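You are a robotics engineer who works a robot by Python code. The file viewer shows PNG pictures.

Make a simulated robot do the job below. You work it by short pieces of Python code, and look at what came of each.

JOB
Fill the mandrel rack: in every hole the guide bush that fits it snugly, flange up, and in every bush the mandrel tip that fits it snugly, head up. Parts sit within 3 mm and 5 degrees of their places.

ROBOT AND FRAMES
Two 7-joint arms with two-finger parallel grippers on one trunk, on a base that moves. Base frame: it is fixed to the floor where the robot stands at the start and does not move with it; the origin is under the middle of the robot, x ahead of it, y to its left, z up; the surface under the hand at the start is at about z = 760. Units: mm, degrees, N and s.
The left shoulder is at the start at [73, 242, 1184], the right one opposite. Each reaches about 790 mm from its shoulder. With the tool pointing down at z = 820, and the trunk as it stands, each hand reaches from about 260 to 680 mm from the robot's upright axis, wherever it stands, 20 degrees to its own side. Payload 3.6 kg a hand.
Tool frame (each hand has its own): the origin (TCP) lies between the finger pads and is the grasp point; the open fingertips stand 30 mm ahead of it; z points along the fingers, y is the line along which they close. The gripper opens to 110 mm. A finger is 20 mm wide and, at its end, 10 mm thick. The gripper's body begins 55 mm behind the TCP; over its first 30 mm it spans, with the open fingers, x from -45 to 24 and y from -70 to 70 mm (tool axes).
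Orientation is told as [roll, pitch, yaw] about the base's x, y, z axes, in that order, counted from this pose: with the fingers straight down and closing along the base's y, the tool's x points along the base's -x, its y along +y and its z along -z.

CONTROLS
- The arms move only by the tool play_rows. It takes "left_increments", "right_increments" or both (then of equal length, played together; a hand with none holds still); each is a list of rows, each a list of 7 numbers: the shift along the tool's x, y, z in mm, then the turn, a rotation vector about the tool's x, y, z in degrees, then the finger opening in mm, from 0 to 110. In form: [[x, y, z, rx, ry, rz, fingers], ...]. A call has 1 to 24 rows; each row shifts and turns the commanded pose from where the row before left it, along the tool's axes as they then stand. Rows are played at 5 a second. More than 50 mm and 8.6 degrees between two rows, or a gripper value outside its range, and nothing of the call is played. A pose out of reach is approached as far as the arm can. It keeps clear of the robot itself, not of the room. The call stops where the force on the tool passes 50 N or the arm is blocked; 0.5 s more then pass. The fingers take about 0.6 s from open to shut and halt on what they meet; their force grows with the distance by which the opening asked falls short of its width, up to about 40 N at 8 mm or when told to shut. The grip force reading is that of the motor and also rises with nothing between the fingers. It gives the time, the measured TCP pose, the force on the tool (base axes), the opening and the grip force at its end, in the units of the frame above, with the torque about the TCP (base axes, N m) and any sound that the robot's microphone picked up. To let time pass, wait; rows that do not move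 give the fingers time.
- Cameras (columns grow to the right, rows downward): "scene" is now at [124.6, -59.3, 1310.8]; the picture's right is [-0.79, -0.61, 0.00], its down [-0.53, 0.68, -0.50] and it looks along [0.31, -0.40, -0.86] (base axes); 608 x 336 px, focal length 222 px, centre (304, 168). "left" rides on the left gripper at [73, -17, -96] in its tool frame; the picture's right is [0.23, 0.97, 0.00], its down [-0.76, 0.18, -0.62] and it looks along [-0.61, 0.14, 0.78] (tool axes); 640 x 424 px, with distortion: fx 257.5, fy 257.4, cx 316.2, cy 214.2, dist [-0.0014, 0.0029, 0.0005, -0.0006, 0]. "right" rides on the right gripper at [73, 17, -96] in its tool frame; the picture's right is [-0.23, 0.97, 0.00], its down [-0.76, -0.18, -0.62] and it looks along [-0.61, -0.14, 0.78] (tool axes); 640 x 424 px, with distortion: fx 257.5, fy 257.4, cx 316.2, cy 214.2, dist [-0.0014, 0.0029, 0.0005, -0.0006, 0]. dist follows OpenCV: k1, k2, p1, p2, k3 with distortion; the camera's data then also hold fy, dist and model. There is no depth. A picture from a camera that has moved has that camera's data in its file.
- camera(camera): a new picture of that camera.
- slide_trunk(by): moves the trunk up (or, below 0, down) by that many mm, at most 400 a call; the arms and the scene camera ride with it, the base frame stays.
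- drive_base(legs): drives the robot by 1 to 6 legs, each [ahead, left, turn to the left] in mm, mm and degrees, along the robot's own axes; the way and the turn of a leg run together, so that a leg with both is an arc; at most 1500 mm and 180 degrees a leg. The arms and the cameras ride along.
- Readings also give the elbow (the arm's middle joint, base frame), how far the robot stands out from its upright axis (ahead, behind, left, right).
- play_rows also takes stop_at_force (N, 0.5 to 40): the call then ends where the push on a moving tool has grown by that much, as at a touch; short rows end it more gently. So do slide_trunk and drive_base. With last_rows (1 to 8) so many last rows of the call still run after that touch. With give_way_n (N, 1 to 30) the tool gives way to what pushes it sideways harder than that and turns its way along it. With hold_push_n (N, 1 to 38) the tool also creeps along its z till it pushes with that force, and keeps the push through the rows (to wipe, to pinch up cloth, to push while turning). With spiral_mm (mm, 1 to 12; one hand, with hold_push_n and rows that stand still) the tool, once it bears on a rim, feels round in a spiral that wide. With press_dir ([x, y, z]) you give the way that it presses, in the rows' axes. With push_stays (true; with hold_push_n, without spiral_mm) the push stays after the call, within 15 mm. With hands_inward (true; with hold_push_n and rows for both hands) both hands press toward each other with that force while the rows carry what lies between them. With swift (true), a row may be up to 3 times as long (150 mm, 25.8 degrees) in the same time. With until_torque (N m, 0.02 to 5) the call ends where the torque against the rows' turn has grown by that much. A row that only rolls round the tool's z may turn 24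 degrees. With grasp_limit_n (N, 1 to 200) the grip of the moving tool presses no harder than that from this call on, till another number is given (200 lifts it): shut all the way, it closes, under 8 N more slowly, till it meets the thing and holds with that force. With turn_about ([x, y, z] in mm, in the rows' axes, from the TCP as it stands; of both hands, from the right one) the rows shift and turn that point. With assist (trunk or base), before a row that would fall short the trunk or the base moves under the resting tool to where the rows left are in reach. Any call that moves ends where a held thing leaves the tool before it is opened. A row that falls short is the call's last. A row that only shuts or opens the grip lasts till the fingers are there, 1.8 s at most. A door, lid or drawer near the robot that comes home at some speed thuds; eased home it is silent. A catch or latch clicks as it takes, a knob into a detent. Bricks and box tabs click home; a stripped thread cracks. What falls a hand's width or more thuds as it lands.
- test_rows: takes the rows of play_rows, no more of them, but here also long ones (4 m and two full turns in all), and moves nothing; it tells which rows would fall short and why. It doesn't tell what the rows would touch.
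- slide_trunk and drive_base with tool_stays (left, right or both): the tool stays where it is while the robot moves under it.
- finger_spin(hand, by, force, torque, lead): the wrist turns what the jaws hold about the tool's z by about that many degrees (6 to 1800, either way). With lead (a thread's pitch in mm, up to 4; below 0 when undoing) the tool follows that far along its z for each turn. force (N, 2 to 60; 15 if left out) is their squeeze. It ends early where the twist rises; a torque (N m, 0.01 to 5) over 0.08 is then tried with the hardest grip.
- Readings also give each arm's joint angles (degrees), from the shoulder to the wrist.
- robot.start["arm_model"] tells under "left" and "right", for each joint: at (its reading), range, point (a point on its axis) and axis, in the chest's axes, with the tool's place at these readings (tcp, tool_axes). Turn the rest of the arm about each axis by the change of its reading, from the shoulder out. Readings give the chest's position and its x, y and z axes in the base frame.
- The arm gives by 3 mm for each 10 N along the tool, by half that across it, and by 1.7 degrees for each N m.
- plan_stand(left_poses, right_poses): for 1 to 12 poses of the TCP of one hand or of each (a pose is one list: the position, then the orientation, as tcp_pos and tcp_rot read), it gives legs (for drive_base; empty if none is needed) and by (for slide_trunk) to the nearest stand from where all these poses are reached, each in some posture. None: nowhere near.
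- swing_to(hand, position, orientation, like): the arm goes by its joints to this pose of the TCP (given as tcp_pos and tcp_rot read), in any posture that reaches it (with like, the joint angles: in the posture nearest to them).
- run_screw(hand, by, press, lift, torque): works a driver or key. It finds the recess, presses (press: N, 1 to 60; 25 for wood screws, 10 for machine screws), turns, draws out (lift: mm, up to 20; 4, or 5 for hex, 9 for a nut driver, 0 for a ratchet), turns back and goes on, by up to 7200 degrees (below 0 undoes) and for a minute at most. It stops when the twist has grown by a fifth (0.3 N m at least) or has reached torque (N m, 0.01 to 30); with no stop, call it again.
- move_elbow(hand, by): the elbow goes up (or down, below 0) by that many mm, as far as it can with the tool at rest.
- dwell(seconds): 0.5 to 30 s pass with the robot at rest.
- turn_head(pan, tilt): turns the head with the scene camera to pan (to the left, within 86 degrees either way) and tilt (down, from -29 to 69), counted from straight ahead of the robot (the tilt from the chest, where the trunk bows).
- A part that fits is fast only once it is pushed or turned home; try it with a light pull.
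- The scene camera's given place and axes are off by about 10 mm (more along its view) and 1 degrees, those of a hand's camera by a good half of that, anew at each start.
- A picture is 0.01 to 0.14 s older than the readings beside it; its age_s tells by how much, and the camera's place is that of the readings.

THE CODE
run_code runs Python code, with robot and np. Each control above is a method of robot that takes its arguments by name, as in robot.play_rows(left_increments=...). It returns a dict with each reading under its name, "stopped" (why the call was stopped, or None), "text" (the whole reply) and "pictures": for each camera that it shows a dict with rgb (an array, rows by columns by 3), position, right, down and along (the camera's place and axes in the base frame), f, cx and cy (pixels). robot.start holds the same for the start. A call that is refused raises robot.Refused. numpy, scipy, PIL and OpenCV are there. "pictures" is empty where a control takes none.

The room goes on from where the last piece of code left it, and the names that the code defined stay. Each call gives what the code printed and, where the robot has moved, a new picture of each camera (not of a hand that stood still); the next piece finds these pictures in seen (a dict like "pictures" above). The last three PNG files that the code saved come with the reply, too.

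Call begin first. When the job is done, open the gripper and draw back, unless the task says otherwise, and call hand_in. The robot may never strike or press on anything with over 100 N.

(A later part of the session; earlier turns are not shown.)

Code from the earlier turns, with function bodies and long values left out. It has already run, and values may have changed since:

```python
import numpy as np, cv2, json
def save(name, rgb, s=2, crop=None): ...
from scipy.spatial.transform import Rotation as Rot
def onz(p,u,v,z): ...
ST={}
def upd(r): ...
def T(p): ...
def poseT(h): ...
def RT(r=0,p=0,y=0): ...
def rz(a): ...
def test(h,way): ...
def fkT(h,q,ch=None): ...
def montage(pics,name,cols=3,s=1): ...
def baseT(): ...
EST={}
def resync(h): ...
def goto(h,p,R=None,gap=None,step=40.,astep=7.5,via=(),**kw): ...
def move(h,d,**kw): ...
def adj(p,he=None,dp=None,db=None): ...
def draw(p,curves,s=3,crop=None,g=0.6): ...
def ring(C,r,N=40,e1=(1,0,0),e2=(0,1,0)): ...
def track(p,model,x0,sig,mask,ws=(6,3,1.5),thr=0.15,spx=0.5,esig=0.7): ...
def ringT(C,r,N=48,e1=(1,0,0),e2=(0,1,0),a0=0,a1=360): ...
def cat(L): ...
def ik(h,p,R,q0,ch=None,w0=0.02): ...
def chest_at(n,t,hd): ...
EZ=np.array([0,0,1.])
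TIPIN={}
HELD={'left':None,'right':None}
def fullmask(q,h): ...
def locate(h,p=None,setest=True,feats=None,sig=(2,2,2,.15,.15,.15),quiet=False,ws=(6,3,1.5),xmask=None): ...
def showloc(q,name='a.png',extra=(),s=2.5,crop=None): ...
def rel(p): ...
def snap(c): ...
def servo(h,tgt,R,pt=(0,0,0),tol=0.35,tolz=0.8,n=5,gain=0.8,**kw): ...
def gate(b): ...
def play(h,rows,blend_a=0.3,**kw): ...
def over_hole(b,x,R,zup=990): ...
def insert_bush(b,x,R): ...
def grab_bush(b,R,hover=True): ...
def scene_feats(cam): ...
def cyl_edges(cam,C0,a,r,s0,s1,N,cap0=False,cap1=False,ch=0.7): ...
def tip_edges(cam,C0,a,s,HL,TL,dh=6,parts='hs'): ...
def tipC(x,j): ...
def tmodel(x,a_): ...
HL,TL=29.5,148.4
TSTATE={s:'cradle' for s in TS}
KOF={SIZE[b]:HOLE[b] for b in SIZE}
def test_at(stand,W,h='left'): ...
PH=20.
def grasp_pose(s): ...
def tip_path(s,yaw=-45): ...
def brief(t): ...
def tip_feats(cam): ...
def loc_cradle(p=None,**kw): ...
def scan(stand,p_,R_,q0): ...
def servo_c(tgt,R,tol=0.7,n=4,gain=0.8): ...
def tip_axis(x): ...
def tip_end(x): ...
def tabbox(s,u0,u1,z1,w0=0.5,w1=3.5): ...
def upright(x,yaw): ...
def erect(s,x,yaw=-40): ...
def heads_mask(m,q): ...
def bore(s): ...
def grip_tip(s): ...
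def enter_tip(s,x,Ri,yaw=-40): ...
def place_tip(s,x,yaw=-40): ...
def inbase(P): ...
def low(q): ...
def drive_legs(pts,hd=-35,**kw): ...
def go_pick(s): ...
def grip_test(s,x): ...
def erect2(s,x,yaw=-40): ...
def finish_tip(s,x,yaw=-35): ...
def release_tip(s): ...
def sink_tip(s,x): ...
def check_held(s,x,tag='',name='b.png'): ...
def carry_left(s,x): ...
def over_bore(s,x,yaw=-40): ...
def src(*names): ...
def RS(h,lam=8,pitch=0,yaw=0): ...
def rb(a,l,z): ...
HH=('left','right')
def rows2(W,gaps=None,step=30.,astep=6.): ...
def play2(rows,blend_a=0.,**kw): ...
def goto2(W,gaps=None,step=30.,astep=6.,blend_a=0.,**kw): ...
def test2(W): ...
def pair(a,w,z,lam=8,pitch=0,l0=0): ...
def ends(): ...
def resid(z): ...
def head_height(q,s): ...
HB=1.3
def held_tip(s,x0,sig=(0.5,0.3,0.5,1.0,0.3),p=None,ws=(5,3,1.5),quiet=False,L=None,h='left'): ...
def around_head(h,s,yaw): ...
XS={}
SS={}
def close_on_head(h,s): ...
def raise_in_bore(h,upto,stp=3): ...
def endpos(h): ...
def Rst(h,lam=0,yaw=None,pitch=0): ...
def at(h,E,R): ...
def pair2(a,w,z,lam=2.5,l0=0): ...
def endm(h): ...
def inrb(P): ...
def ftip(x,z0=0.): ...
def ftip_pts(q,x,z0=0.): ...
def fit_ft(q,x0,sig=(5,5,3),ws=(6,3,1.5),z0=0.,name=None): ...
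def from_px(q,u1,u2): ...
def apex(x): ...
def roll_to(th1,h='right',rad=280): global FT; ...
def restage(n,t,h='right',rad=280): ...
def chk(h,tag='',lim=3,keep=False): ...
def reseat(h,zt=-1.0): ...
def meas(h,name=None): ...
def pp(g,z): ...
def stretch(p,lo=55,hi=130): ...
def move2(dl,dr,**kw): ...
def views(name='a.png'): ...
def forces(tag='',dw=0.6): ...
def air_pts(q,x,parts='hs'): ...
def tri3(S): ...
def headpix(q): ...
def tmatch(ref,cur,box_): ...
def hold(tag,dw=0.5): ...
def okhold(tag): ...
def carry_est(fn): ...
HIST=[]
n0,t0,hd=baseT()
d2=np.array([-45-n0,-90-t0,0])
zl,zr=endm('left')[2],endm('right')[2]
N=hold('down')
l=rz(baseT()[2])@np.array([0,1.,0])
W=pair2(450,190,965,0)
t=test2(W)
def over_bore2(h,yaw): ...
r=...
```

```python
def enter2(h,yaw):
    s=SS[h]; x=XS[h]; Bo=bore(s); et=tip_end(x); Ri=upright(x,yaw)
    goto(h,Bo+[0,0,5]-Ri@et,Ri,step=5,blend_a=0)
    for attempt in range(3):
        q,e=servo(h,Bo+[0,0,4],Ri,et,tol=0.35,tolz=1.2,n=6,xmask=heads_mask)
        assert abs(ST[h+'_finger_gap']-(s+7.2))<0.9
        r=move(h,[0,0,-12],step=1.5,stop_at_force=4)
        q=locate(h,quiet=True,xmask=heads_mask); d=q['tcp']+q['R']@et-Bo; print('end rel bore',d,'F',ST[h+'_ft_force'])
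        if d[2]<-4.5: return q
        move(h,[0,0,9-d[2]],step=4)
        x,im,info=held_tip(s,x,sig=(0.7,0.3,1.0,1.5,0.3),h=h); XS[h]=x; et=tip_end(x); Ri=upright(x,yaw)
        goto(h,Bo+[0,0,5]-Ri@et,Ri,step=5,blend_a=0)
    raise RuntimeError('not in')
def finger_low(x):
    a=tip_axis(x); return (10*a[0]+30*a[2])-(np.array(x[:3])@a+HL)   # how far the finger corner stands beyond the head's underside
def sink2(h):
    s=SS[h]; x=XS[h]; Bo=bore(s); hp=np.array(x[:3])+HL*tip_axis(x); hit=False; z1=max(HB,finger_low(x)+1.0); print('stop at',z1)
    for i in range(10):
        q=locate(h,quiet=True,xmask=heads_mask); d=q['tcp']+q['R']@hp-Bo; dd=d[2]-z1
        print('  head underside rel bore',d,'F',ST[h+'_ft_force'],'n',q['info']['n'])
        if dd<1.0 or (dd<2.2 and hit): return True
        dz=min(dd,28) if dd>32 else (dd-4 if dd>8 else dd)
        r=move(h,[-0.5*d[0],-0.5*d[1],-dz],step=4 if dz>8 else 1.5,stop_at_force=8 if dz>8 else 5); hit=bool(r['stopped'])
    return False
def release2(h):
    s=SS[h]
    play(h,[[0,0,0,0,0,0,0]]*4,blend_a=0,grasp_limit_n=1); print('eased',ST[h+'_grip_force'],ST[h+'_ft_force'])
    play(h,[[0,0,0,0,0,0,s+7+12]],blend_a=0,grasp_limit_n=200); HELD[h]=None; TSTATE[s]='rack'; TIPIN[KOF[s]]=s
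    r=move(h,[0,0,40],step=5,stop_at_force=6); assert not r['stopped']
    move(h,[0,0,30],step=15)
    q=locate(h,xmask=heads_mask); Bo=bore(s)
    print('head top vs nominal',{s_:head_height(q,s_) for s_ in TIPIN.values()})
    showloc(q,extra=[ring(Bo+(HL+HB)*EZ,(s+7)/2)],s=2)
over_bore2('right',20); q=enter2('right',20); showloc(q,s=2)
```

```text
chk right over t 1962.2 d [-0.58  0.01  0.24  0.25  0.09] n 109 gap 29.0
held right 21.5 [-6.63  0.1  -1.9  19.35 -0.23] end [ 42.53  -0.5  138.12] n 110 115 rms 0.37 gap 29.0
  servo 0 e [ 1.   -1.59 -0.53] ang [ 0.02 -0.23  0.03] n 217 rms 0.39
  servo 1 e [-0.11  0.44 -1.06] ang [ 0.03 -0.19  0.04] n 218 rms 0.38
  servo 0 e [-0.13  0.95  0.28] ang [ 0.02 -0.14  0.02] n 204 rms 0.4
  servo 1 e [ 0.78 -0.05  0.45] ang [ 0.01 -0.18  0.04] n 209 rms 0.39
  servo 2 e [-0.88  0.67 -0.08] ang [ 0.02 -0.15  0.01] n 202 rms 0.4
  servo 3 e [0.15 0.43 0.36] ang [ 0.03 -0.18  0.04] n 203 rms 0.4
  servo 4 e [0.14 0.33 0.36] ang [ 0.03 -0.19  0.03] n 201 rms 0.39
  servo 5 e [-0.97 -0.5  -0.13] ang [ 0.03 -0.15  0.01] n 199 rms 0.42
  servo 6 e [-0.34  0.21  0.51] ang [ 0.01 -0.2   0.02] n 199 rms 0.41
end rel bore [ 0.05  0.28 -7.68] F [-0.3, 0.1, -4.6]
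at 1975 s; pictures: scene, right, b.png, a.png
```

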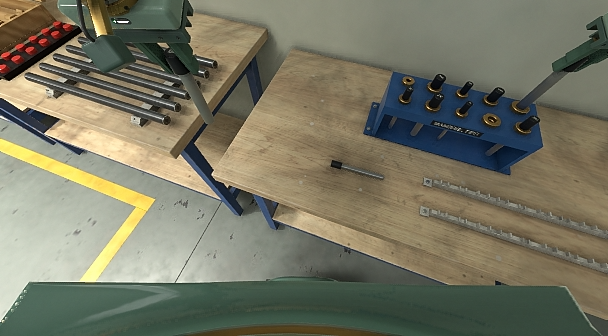

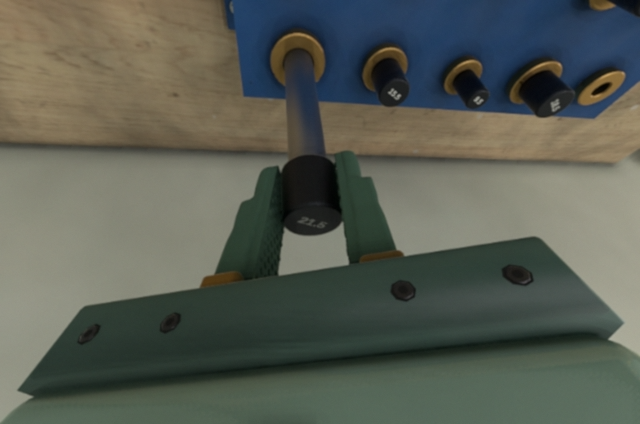

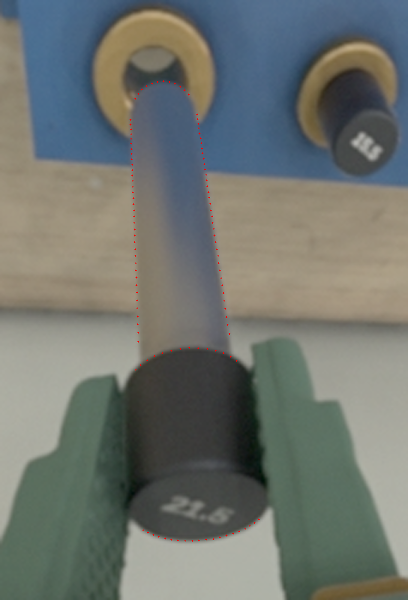

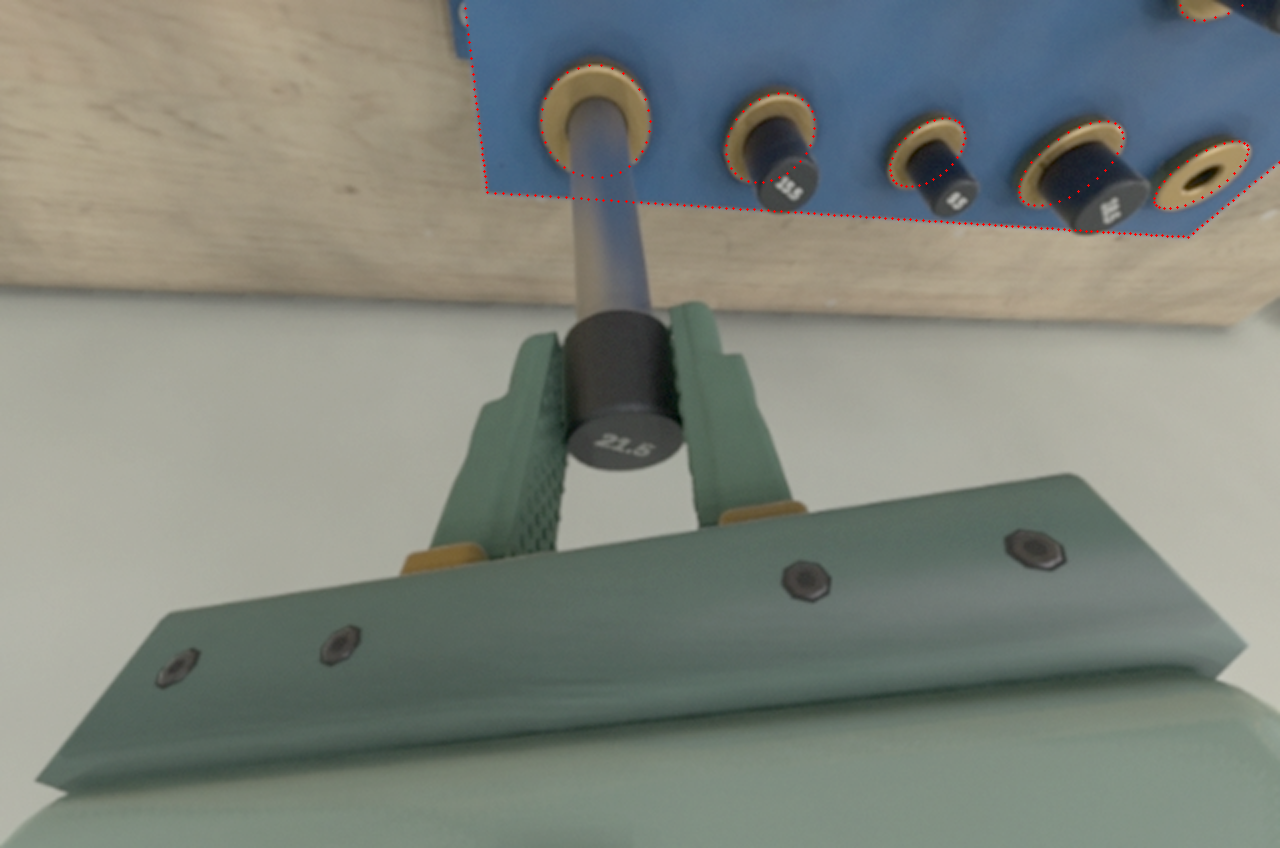

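```python
if sink2('right'): release2('right')
else: print('NOT DOWN')
```

```text
stop at 7.111003288206625
  head underside rel bore [  0.48   0.32 111.36] F [-0.1, 0.4, -5.0] n 200
  head underside rel bore [ 0.44 -0.12 84.  ] F [0.3, -0.5, -5.3] n 179
  head underside rel bore [-0.55  1.01 55.97] F [-0.2, -1.2, -4.3] n 152
  head underside rel bore [ 0.15 -1.01 28.04] F [0.0, 0.0, -6.0] n 134
  head underside rel bore [-0.57 -0.55 11.62] F [0.2, -0.1, -4.9] n 126
  head underside rel bore [0.92 0.05 7.06] F [-1.1, 0.3, -5.6] n 126
eased 3.5 [-0.4, 0.0, -3.8]
loc right [-1.31  0.41 -0.42  0.04 -0.27  0.04] n 185 / 213 rms 0.42 vs est [-2.45  0.41 -0.24]
head top vs nominal {11: (0.0, 0), 14: (0.0, 0), 9.5: (1.17, 19), 15.5: (1.15, 24), 18.5: (1.09, 24), 8: (1.37, 17), 17: (0.0, 0), 21.5: (1.53, 17)}
at 1992 s; pictures: scene, right, a.png
```

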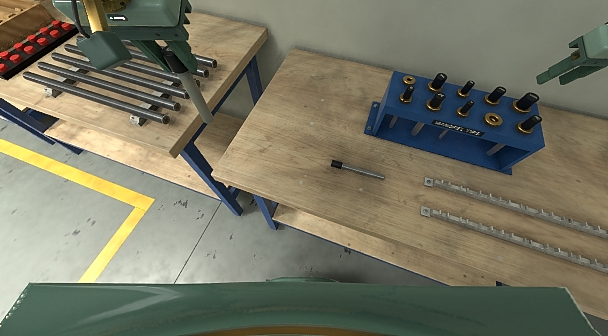

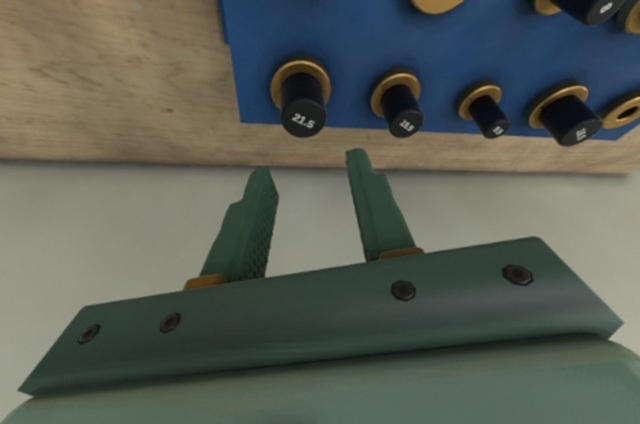

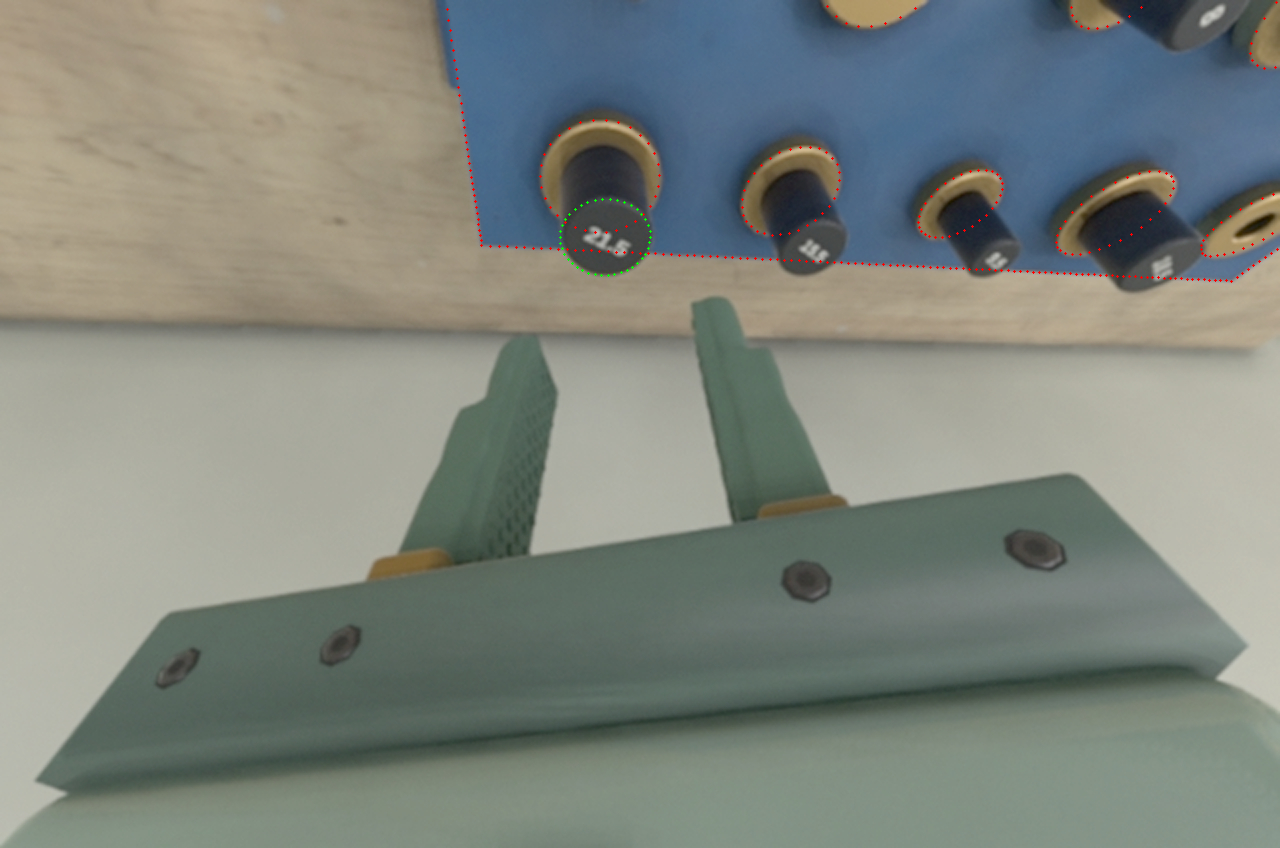

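```python
goto('right',rb(400,-380,1080),RT(0,-PH,20),via=[(EST['right'][0]+[0,0,70],EST['right'][1])],step=30)
drive_legs([(-75,-245)],-20); chk('left','drive')
over_bore2('left',-25); q=enter2('left',-25)
if sink2('left'): release2('left')
else: print('NOT DOWN')
```

```text
base [ -72.3  -249.77  -19.6 ]
  chk left drive t 1999.2 d [ 0.05 -0.08 -0.29 -0.08 -0.06] n 116 gap 27.4
  chk left over t 2003.8 d [-0.01 -0.07 -0.24  0.06 -0.07] n 113 gap 27.4
held left 20 [-5.49 -0.2  -1.41 19.88  0.13] end [ 44.97   0.15 138.15] n 111 114 rms 0.23 gap 27.4
  servo 0 e [ 0.5  -0.19  0.46] ang [ 0.    0.27 -0.22] n 270 rms 0.38
  servo 0 e [ 0.11 -0.79 -0.05] ang [-0.12 -0.28  0.29] n 267 rms 0.43
  servo 1 e [0.49 0.26 0.09] ang [-0.11 -0.28  0.29] n 268 rms 0.42
  servo 2 e [0.48 0.21 0.03] ang [-0.11 -0.28  0.29] n 267 rms 0.42
  servo 3 e [ 0.25 -0.65 -0.79] ang [-0.12 -0.25  0.28] n 271 rms 0.42
  servo 4 e [0.6  0.36 0.39] ang [-0.09 -0.29  0.3 ] n 272 rms 0.42
  servo 5 e [0.02 0.09 0.03] ang [-0.1  -0.26  0.29] n 275 rms 0.4
end rel bore [ 0.64 -0.47 -6.92] F [-0.3, 0.9, -3.5]
stop at 6.306208291651213
  head underside rel bore [  1.28  -0.14 111.95] F [-0.7, 1.0, -3.6] n 249
  head underside rel bore [ 0.88  0.13 83.88] F [-0.3, 0.0, -4.2] n 236
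  head underside rel bore [ 0.84 -0.68 56.92] F [-0.4, 3.4, -2.2] n 201
  head underside rel bore [ 0.34 -0.32 28.25] F [-0.1, 3.7, -1.4] n 183
  head underside rel bore [ 0.12 -0.25 10.26] F [0.5, 1.0, -5.0] n 161
  head underside rel bore [ 0.36 -0.3   6.95] F [-0.1, 0.7, -3.3] n 153
eased 4.5 [0.0, -0.9, -2.8]
loc left [ 0.39  0.16 -0.23 -0.17 -0.06  0.  ] n 251 / 297 rms 0.48 vs est [ 0.13 -1.01 -0.34]
head top vs nominal {11: (0.0, 0), 14: (1.3, 19), 9.5: (1.41, 24), 15.5: (1.17, 11), 18.5: (0.89, 24), 8: (1.71, 24), 17: (0.34, 14), 21.5: (0.0, 0), 20: (1.43, 24)}
at 2031 s; pictures: scene, right, left, b.png, a.png
```

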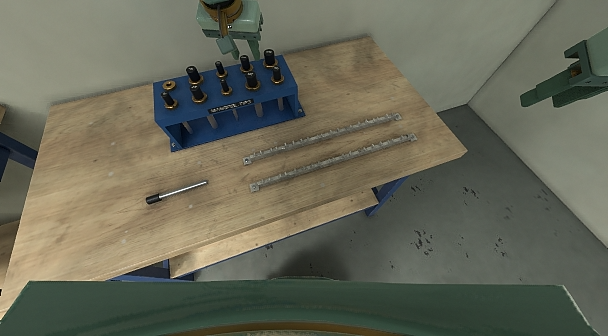

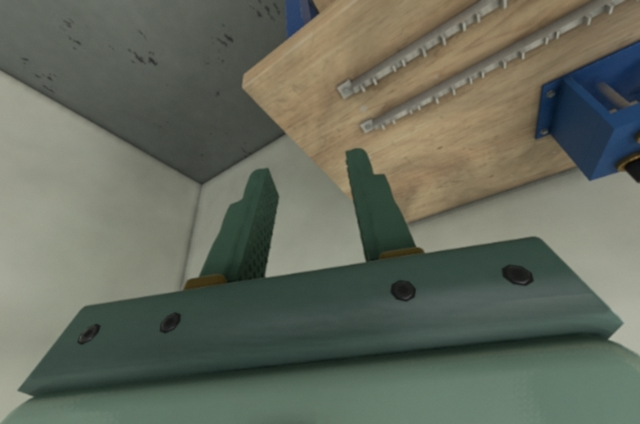

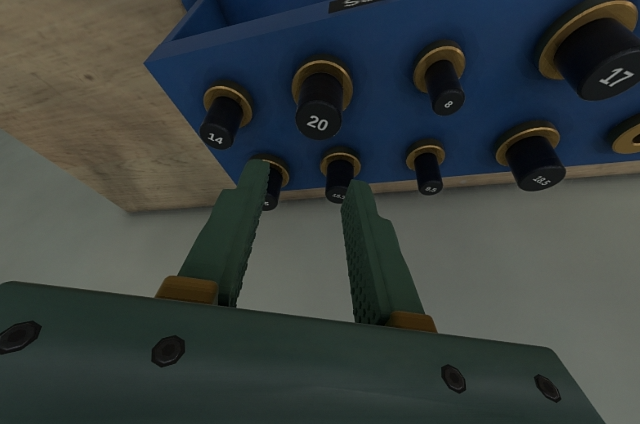

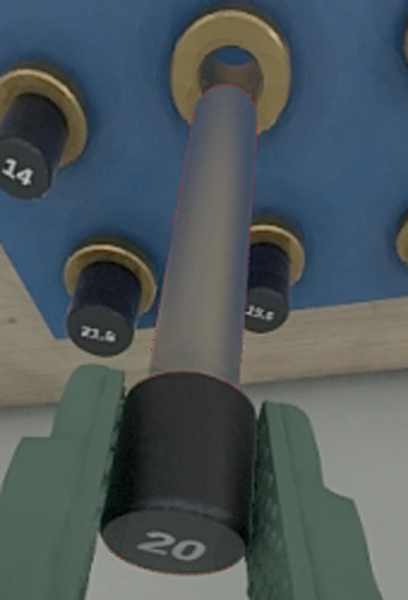

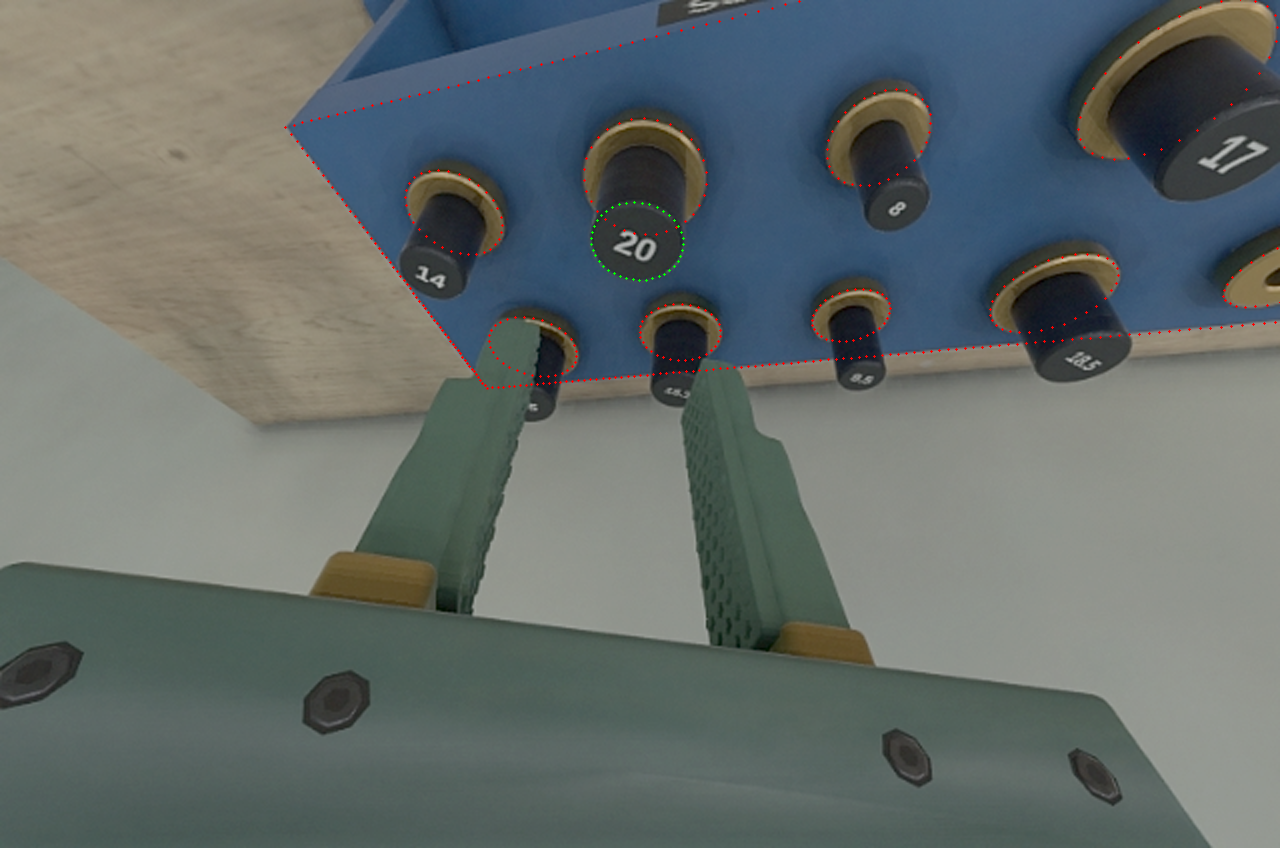

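```python
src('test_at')
ps=snap('scene'); A=onz(ps,147,200.5,769.6); Bq=onz(ps,207,182.5,765); print(A,Bq,np.linalg.norm(Bq-A))
AL=32.
# head-end centre in the tool for a grasp at the pad corner
ax=np.array([np.sin(np.radians(AL)),0,np.cos(np.radians(AL))]); upv=np.array([np.cos(np.radians(AL)),0,-np.sin(np.radians(AL))])
corner=np.array([-10,0,30.]); mid=corner+8.4*upv
Hc=mid-(8.4/np.tan(np.radians(AL))+7)*ax; XP=np.r_[Hc,AL,0]; print('XP',XP,'finger beyond underside',finger_low(XP))
def pick_pose(C,dirn,tilt=-1.7):
    R=RT(0,90-AL+tilt,dirn-180); return C-R@XP[:3],R
Cg=np.array([385,3,769.6]); g,Rg=pick_pose(Cg,-86); print(g,Rg@tip_axis(XP),g+Rg@corner,g+Rg@np.array([-45,0,-55]))
def seq(Cg,dirn,yaw=-35):
    g,Rg=pick_pose(Cg,dirn); et=tip_end(XP); y0=dirn+180
    W=[(g+[0,0,200],RT(0,0,45)),(g+[0,0,120],RT(0,20,y0)),(g+[0,0,60],Rg),(g,Rg),(g+[0,0,15],Rg)]
    E0=g+[0,0,15]+Rg@et; E1=np.array([440,-10,780.])
    for an in (15,30,45,60,75,90):
        R=RT(0,90-AL-an,y0); fr=1-np.cos(np.radians(an)); W.append((E0+(E1-E0)*fr-R@et,R))
    for yw in np.linspace(y0,yaw,5)[1:]:
        R=RT(0,-AL,yw); W.append((E1-R@et,R))
    Bo=bore(12.5)
    for E in ([620,-10,780],[620,-10,950],[*Bo[:2],950],Bo+[0,0,HL-TL]): W.append((np.array(E,float)-R@et,R))
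    return W
W=seq(Cg,-86); print(len(W))
for stand in ((-70,-250,0),(-70,-150,0),(-130,-200,0),(-70,-250,20),(-70,-150,20),(-70,-200,-20),(-70,-50,0)):
    t=test_at(stand,W); print(stand,t if len(t)<200 else brief(t))
```

```text
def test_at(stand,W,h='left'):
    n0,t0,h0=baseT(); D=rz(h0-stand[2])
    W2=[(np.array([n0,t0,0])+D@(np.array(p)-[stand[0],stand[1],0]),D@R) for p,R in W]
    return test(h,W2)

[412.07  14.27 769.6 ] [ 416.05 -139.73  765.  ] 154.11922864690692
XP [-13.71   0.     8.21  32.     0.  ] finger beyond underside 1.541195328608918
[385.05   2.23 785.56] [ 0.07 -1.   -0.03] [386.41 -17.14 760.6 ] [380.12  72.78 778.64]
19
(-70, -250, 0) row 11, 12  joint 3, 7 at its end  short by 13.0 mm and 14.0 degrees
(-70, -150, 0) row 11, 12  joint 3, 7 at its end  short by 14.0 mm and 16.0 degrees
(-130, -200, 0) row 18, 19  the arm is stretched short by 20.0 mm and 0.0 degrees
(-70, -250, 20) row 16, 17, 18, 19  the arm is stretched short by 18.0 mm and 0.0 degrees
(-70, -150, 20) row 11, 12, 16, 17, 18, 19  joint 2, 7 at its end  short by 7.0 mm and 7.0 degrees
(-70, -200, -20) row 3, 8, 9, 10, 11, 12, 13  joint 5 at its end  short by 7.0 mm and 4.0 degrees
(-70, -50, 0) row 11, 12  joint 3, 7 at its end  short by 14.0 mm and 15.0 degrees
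at 2031 s; pictures: scene
```

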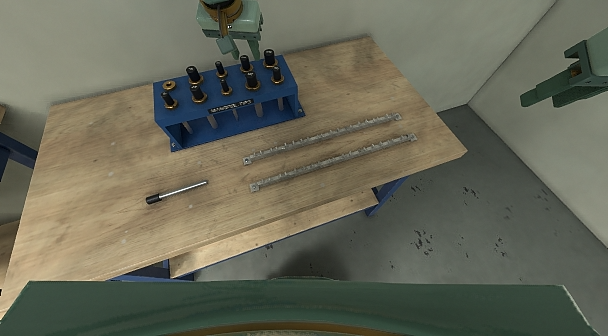

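```python
def erect_path(E0,y0,et,E1=np.array([450,-10,780.]),y1=20,yaw=-35):
    W=[]
    for an in (15,30,45,60,75,90):
        R=RT(0,90-AL-an,y0+(y1-y0)*(an/90)**1.3); fr=1-np.cos(np.radians(an)); W.append((E0+(E1-E0)*[an/90,fr,min(1,an/30)]-R@et,R))
    for yw in np.linspace(y1,yaw,3)[1:]:
        R=RT(0,-AL,yw); W.append((E1-R@et,R))
    return W
def seq(Cg,dirn,yaw=-35):
    g,Rg=pick_pose(Cg,dirn); et=tip_end(XP); y0=dirn+180
    W=[(g+[0,0,200],RT(0,0,45)),(g+[0,0,120],RT(0,30,y0)),(g+[0,0,60],Rg),(g,Rg),(g+[0,0,15],Rg)]
    W+=erect_path(g+[0,0,15]+Rg@et,y0,et); R=W[-1][1]
    Bo=bore(12.5)
    for E in ([620,-10,780],[620,-10,950],[*Bo[:2],950],Bo+[0,0,HL-TL]): W.append((np.array(E,float)-R@et,R))
    return W
W=seq(Cg,-86)
for stand in ((-70,-250,0),(-70,-200,0),(-70,-150,0),(-70,-200,10),(-70,-100,0)):
    t=test_at(stand,W); print(stand,t if len(t)<200 else brief(t))
ch=chest_at(-70,-200,0); qq=np.array(ST['left_joint angles'])
for p,R in W:
    qq,e=ik('left',p,R,qq,ch); pts=fkT('left',qq,ch)[2]; print(p.round(),qq.round(),round(e,1),'elbow',pts[3].round(),'wrist',pts[5].round())
```

```text
(-70, -250, 0) every row is in reach
(-70, -200, 0) every row is in reach
(-70, -150, 0) every row is in reach
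(-70, -200, 10) every row is in reach
(-70, -100, 0) every row is in reach
[385.   2. 986.] [ 129.   38. -132.  112.  126.  -73.  126.] 0.0 elbow [ 236.  214. 1305.] wrist [ 385.    2. 1176.]
[385.   2. 906.] [ 113.   52. -133.  108.  128.  -41.  137.] 0.0 elbow [ 208.  272. 1225.] wrist [ 378.   97. 1070.]
[385.   2. 846.] [  76.   58. -105.   92.  162.  -45.   90.] 0.0 elbow [ 172.  290. 1113.] wrist [374. 160. 951.]
[385.   2. 786.] [ 64.  53. -97.  82. 162. -47.  84.] 0.0 elbow [ 174.  271. 1068.] wrist [374. 160. 891.]
[385.   2. 801.] [ 66.  55. -98.  85. 161. -47.  86.] 0.0 elbow [ 172.  277. 1078.] wrist [374. 160. 906.]
[412.  -2. 834.] [  83.   50. -109.   86.  147.  -51.  106.] 0.0 elbow [ 212.  262. 1123.] wrist [419. 128. 973.]
[442. -10. 868.] [  96.   41. -116.   83.  140.  -62.  118.] 0.0 elbow [ 253.  225. 1168.] wrist [ 463.   77. 1036.]
[464. -22. 896.] [ 104.   32. -121.   81.  134.  -71.  123.] 0.0 elbow [ 280.  183. 1204.] wrist [ 482.   17. 1081.]
[470. -31. 916.] [ 110.   26. -124.   87.  122.  -74.  126.] 0.0 elbow [ 290.  155. 1234.] wrist [ 466.  -36. 1106.]
[460. -32. 927.] [ 114.   25. -127.  100.  104.  -74.  132.] 0.0 elbow [ 288.  151. 1255.] wrist [ 414.  -64. 1109.]
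[435. -15. 928.] [ 115.   31. -130.  117.   77.  -79.  141.] 0.0 elbow [ 275.  180. 1252.] wrist [ 340.  -50. 1089.]
[434.  -8. 928.] [ 116.   41. -133.  121.   63.  -59.  107.] 0.0 elbow [ 244.  229. 1249.] wrist [ 334.    5. 1089.]
[437.  -1. 928.] [ 123.   44. -143.  116.   66.  -30.   63.] 0.0 elbow [ 226.  243. 1269.] wrist [ 354.   57. 1089.]
[607.  -1. 928.] [  99.   32. -113.   67.  113.  -44.    9.] 0.0 elbow [ 281.  182. 1183.] wrist [ 524.   57. 1089.]
[ 607.   -1. 1098.] [ 116.   33. -109.   69.  126.  -64.   15.] 0.0 elbow [ 267.  189. 1266.] wrist [ 524.   57. 1259.]
[ 622. -113. 1098.] [ 115.   17. -110.   59.  126.  -63.   22.] 0.0 elbow [ 299.  104. 1269.] wrist [ 540.  -55. 1259.]
[ 622. -113.  928.] [  99.   15. -115.   57.  112.  -44.   18.] 0.0 elbow [ 310.   95. 1182.] wrist [ 540.  -55. 1089.]
at 2031 s; pictures: scene
```

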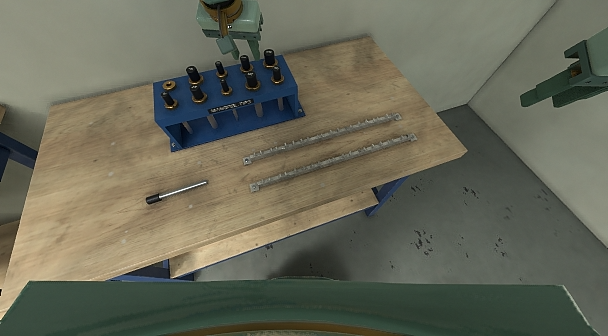

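```python
h='left'
goto(h,rb(450,200,1030),RT(0,-10,0),via=[(EST[h][0]+[0,0,40],EST[h][1])],gap=19.5+14,step=30)
drive_legs([(-70,-200)],10)
W=seq(Cg,-86); t=test(h,W[:4]); assert 'every' in t,t
goto(h,*W[2],via=W[:2],step=30,astep=7); print(ST['left_joint angles'],T(ST['left_elbow']))
ZTAB=759.
def fit_tab(x0,ws=(6,3,1.5),sig=(5,5,2)):
    upd(robot.dwell(seconds=0.5)); q=adj(snap('left')); m=fullmask(q,'left')
    def pts(x):
        C,a=ftip(x,ZTAB); cam=q['position']; v=cam-C; w=v-(v@a)*a; e1=w/np.linalg.norm(w); e2=np.cross(a,e1)
        return cat(cyl_edges(cam,C,a,9.78,0,HL,12,cap0=True)+[ringT(C+HL*a,9.5,10,e1,e2,-50,60)]+cyl_edges(cam,C,a,6.25,HL+14,TL,24,cap1=True))
    x,info=track(q,lambda x:(q,)+pts(x),x0,sig,m,ws=ws,thr=0.12)
    print('tip',x,'n',info['n'],info.get('N'),info['rms']); return x,q,draw(q,[pts(x)[0]],3,(170,0,470,280))
FT,q,im=fit_tab(np.array([385,3,-86.]),ws=(14,8,4,1.5),sig=(10,10,4)); save('a.png',im,1)
```

```text
base [ -68.07 -205.24    9.6 ]
[74.1, 44.8, -96.9, 83.8, 155.1, -53.2, 100.3] [ 143.94  282.27 1080.6 ]
tip [384.44   5.68 -85.98] n 87 103 0.43
at 2041 s; pictures: scene, right, left, a.png
```

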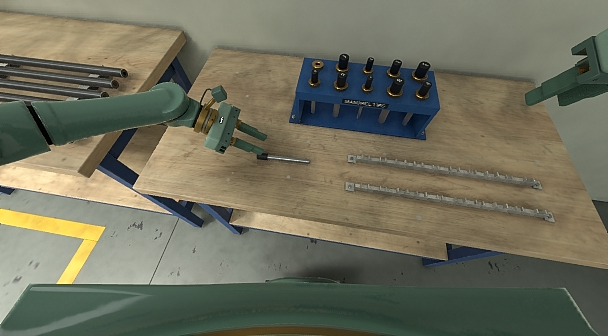

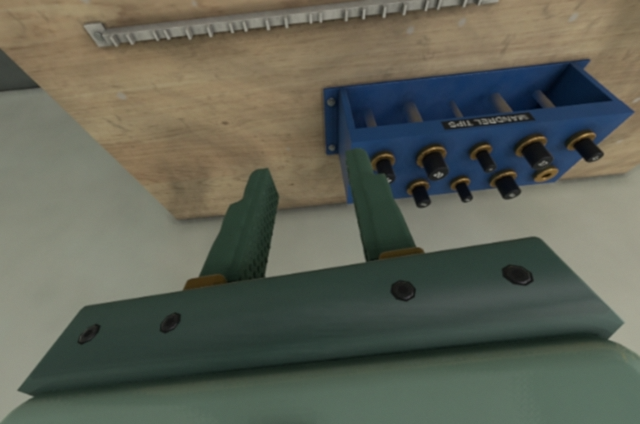

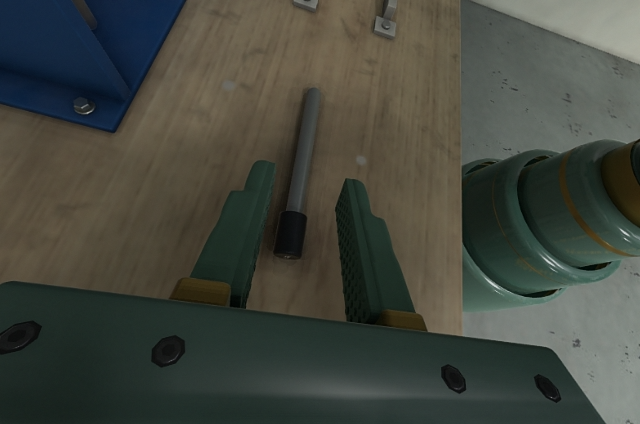

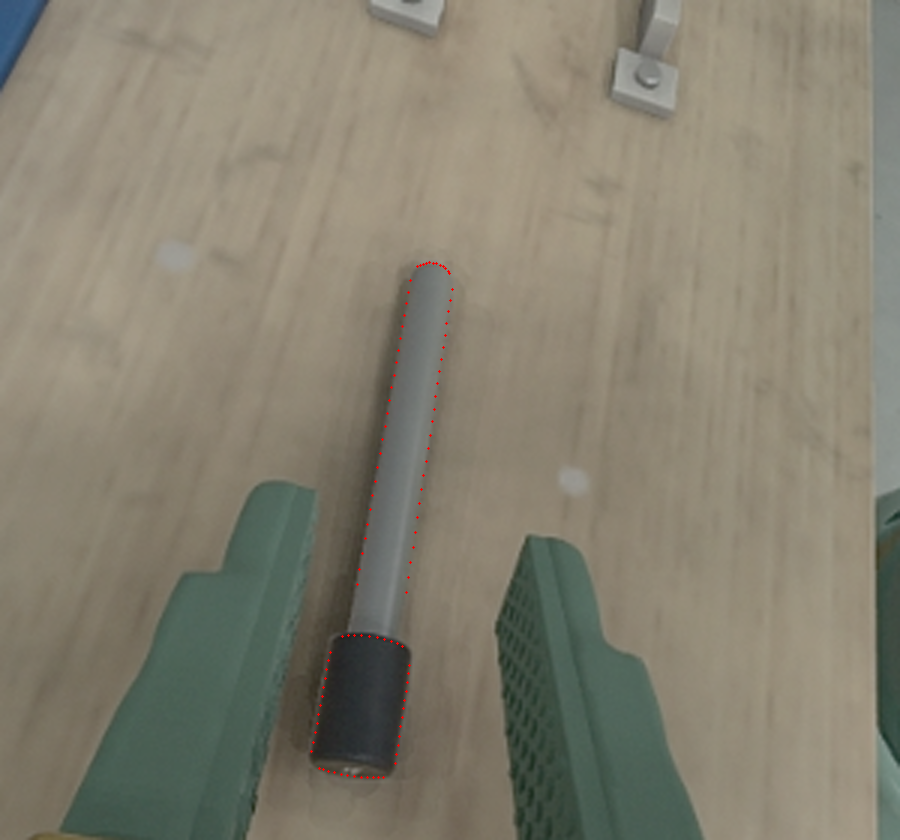

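```python
def align(dz,n=4,tol=0.5):
    global FT
    for i in range(n+1):
        FT,q,im=fit_tab(FT,ws=(4,2.5,1.5)); C,a=ftip(FT,ZTAB); g,Rg=pick_pose(C,FT[2])
        e=g+[0,0,dz]-q['tcp']; ang=np.degrees(Rot.from_matrix(Rg@q['R'].T).as_rotvec()); print('  e',e,'ang',ang)
        if (np.linalg.norm(e[:2])<tol and abs(e[2])<1.2 and np.linalg.norm(ang)<0.6) or i==n: break
        if np.linalg.norm(ang)>0.6: EST[h]=(q['tcp'],q['R']); r=goto(h,g+[0,0,dz],Rg,step=3,stop_at_force=4,blend_a=0)
        else: r=move(h,0.8*e,step=2,stop_at_force=4)
    return q,im
C,a=ftip(FT,ZTAB); g,Rg=pick_pose(C,FT[2])
goto(h,g+[0,0,24],Rg,step=10,blend_a=0.3); q,im=align(24,2,1.0)
r=move(h,[0,0,-19],step=2.5,stop_at_force=4); q,im=align(4,4)
r=move(h,[0,0,-9],step=1.0,stop_at_force=2.5); upd(robot.dwell(seconds=0.6)); p,R=poseT(h); print('corner z',(p+R@corner)[2],ST['left_mean force'],ST['left_wrist_torque'])
FT,q,im=fit_tab(FT,ws=(4,2.5,1.5)); C,a=ftip(FT,ZTAB); print('head in tool',q['R'].T@(C-q['tcp']),q['R'].T@a); save('a.png',im,1)
```

```text
tip [383.91   4.43 -85.98] n 92 105 0.38
  e [ 1.4  -2.54  0.1 ] ang [ 0.13 -0.26 -0.13]
tip [384.47   5.72 -85.97] n 88 100 0.37
  e [-1.13  0.42 -0.39] ang [ 0.1  -0.29 -0.13]
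tip [384.78   3.61 -86.01] n 93 99 0.31
  e [-0.   -0.89 -0.46] ang [ 0.14 -0.26 -0.12]
tip [384.65   5.01 -86.01] n 90 96 0.32
  e [ 0.92  0.65 -0.85] ang [ 0.11 -0.26 -0.18]
tip [383.97   4.21 -86.05] n 95 100 0.3
  e [ 0.29 -1.38 -0.79] ang [ 0.08 -0.3  -0.16]
tip [383.92   4.77 -86.06] n 92 98 0.3
  e [-0.2   0.82  0.45] ang [ 0.1  -0.3  -0.17]
tip [384.53   4.95 -86.02] n 92 105 0.4
  e [-0.33 -1.07  0.46] ang [ 0.09 -0.27 -0.2 ]
tip [384.74   4.43 -86.05] n 95 99 0.28
  e [ 0.21 -1.25 -1.34] ang [ 0.1  -0.27 -0.17]
STOPPED left stopped in row 7 (left hand): the force on the tool changed by as much as was asked; the commanded pose now lies on the row's line, as far along as the tool got
corner z 759.5375016096359 [-0.46, 1.19, 2.11] [-0.04, -0.04, -0.02]
tip [383.99   4.78 -86.02] n 87 100 0.39
head in tool [-13.15   0.25   7.2 ] [0.53 0.   0.85]
at 2055 s; pictures: scene, left, a.png
```

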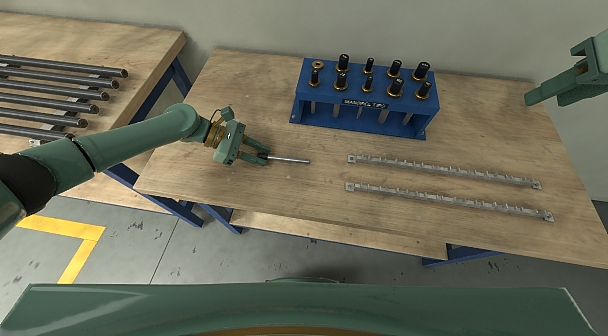

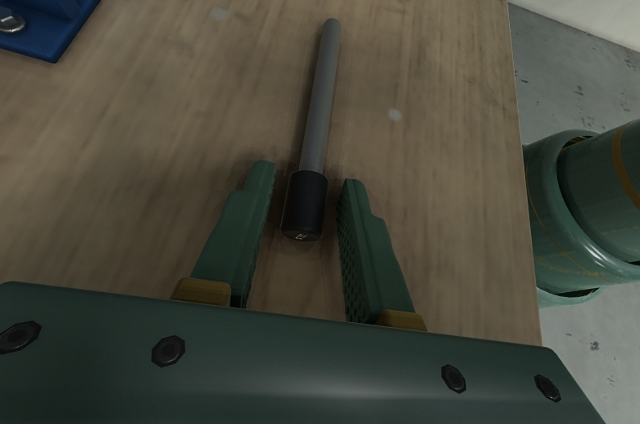

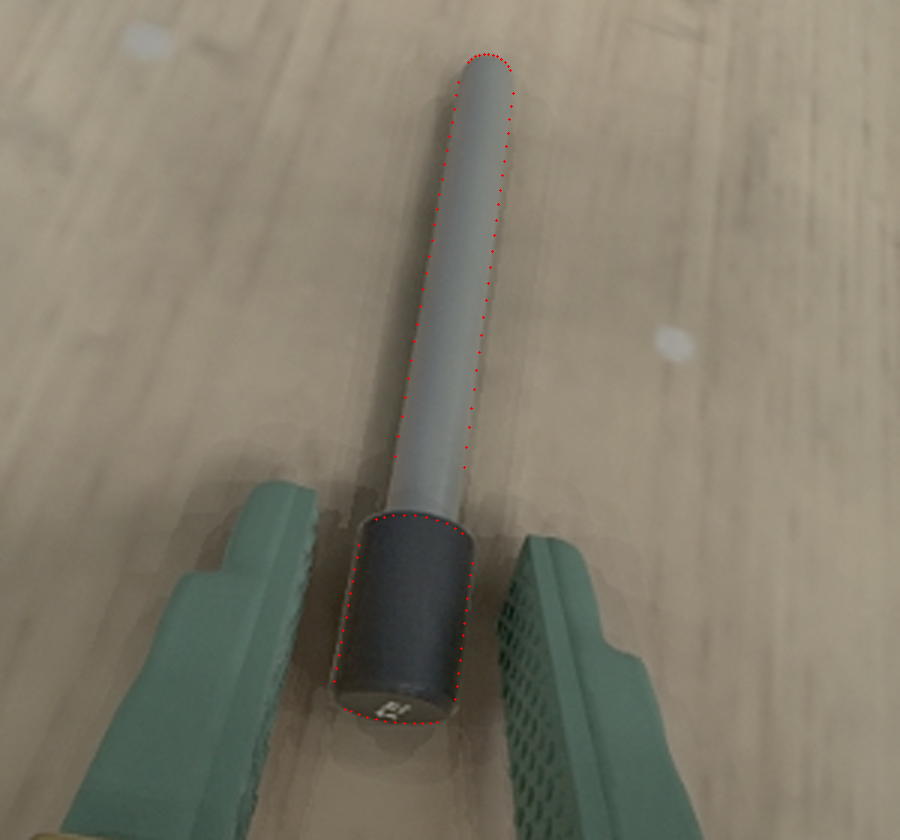

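```python
s=12.5
move(h,[0,0,1.4],step=0.7); upd(robot.dwell(seconds=0.5)); print(ST['left_mean force'])
play(h,[[0,0,0,0,0,0,0]],blend_a=0,grasp_limit_n=200)
print('gap',ST['left_finger_gap'],'grip',ST['left_grip_force'],'F',ST['left_ft_force'],ST['left_wrist_torque']); assert abs(ST['left_finger_gap']-19.6)<0.8
SS[h]=s; TSTATE[s]='hand'
x,im0,info=held_tip(s,np.array([-13.6,0,7.6,32,0]),sig=(0.7,0.3,0.7,0.7,0.3)); ims=[im0]; XS[h]=x
for dz,stp in ((4,1),(8,2)):
    r=move(h,[0,0,dz],step=stp,stop_at_force=10); upd(robot.dwell(seconds=0.5)); print('F',ST['left_mean force'],ST['left_wrist_torque'])
    ims.append(chk(h,'lift',keep=True))
p0,R=EST[h]; goto(h,p0,R,via=[(p0+[0,0,8*(i%2==0)],R) for i in range(15)],step=9,blend_a=0); upd(robot.dwell(seconds=5))
ims.append(chk(h,'test',keep=True)); print(XS[h]); montage(ims,'a.png',4,0.6)
```

```text
[0.24, 0.46, 0.01]
gap 19.6 grip 39.7 F [-0.8, -1.0, 1.1] [0.0, 0.04, -0.03]
held left 12.5 [-13.36  -0.1    6.71  31.09   0.15] end [ 63.28   0.3  133.79] n 109 113 rms 0.26 gap 19.6
F [-0.11, -0.37, -2.13] [0.13, -0.05, 0.03]
  chk left lift t 2059.5 d [ 0.18 -0.06 -0.2  -0.09  0.02] n 108 gap 19.6
F [-0.2, -0.02, -1.89] [0.13, -0.04, -0.01]
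  chk left lift t 2061.7 d [ 0.13 -0.04 -0.16 -0.06 -0.01] n 105 gap 19.6
  chk left test t 2070.9 d [-0.02  0.02  0.02 -0.01 -0.03] n 104 gap 19.6
[-13.06  -0.18   6.37  30.93   0.13]
at 2071 s; pictures: scene, left, a.png
```

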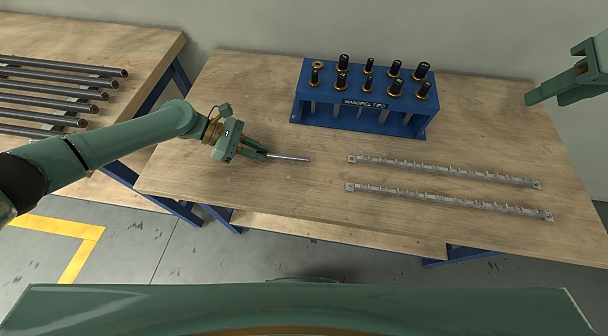

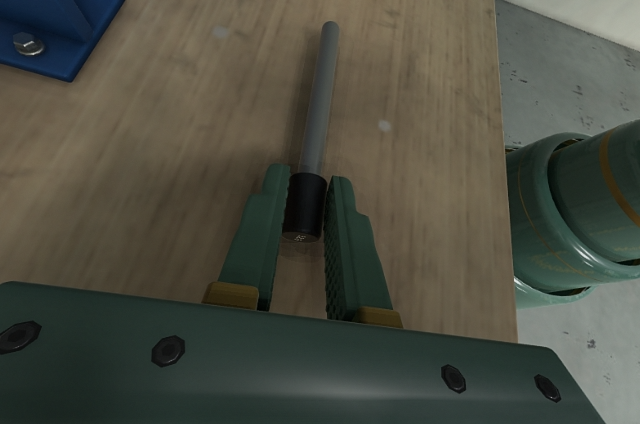

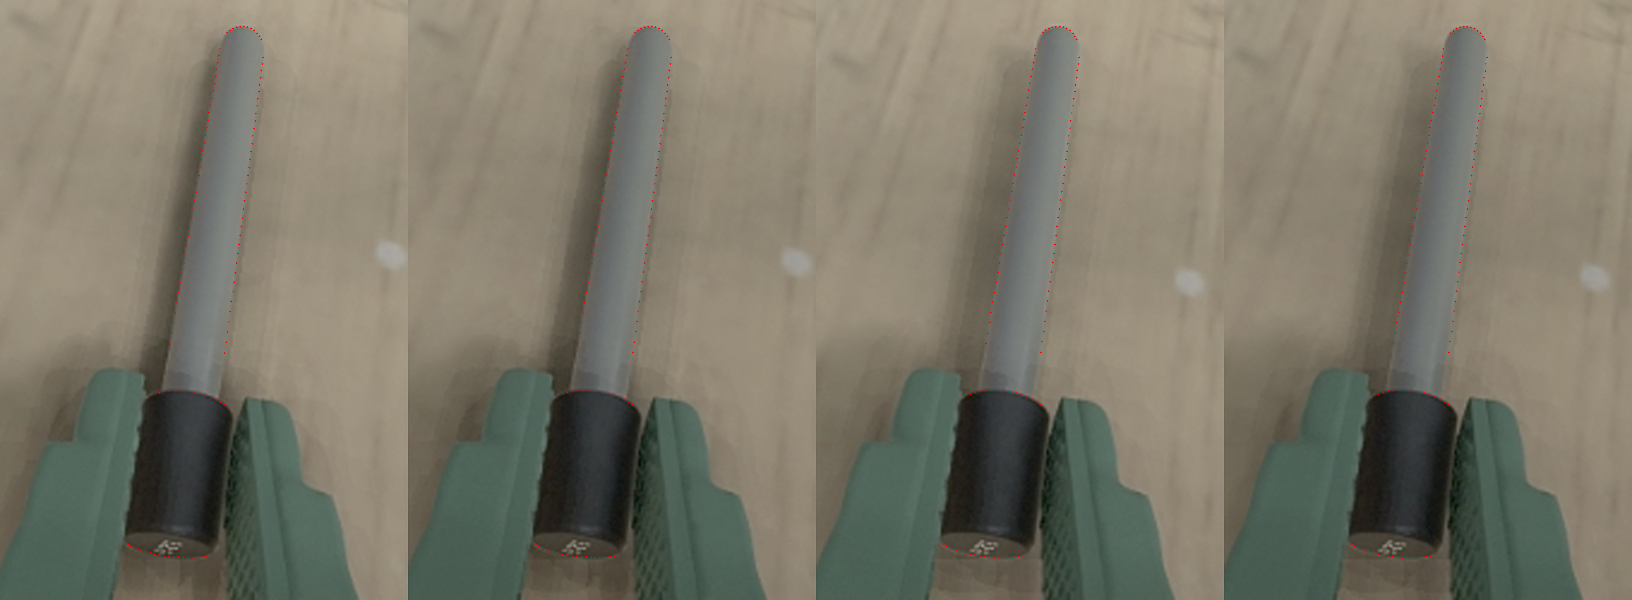

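```python
et=tip_end(XS[h]); E0=endpos(h); YI=-55
W=erect_path(E0,FT[2]+180,et,E1=np.array([450,-10,776.]),yaw=YI); Ri=upright(XS[h],YI); Bo=bore(12.5)
W2=[(np.array(E,float)-Ri@et,Ri) for E in ([620,-10,776],[620,-10,950],[*Bo[:2],950],Bo+[0,0,HL-TL])]
t=test(h,W+W2); print(brief(t)); 
t=test(h,W); assert 'every' in t,t
goto(h,*W[2],via=W[:2],step=12,astep=3.8); chk(h,'45',keep=True)
goto(h,*W[5],via=W[3:5],step=12,astep=3.8); chk(h,'90',keep=True)
goto(h,*W[-1],via=W[6:-1],step=12,astep=6); im=chk(h,'yaw',keep=True); print(endm(h),ST['left_joint angles']); save('a.png',im,0.7)
print(brief(test(h,W2)))
```

```text
row 11, 12  the arm is stretched short by 83.0 mm and 0.0 degrees
  chk left 45 t 2075.0 d [ 0.14 -0.   -0.49  0.43 -0.02] n 91 gap 19.6
  chk left 90 t 2079.5 d [ 0.02  0.01  0.12 -0.52 -0.02] n 115 gap 19.6
  chk left yaw t 2083.4 d [-0.36  0.08  0.96  0.21  0.  ] n 104 gap 19.6
[450.35  -9.55 777.68] [97.9, 41.7, -107.4, 99.8, 103.4, -47.3, 3.7]
row 3, 4  the arm is stretched short by 72.0 mm and 0.0 degrees
at 2083 s; pictures: scene, left, a.png
```

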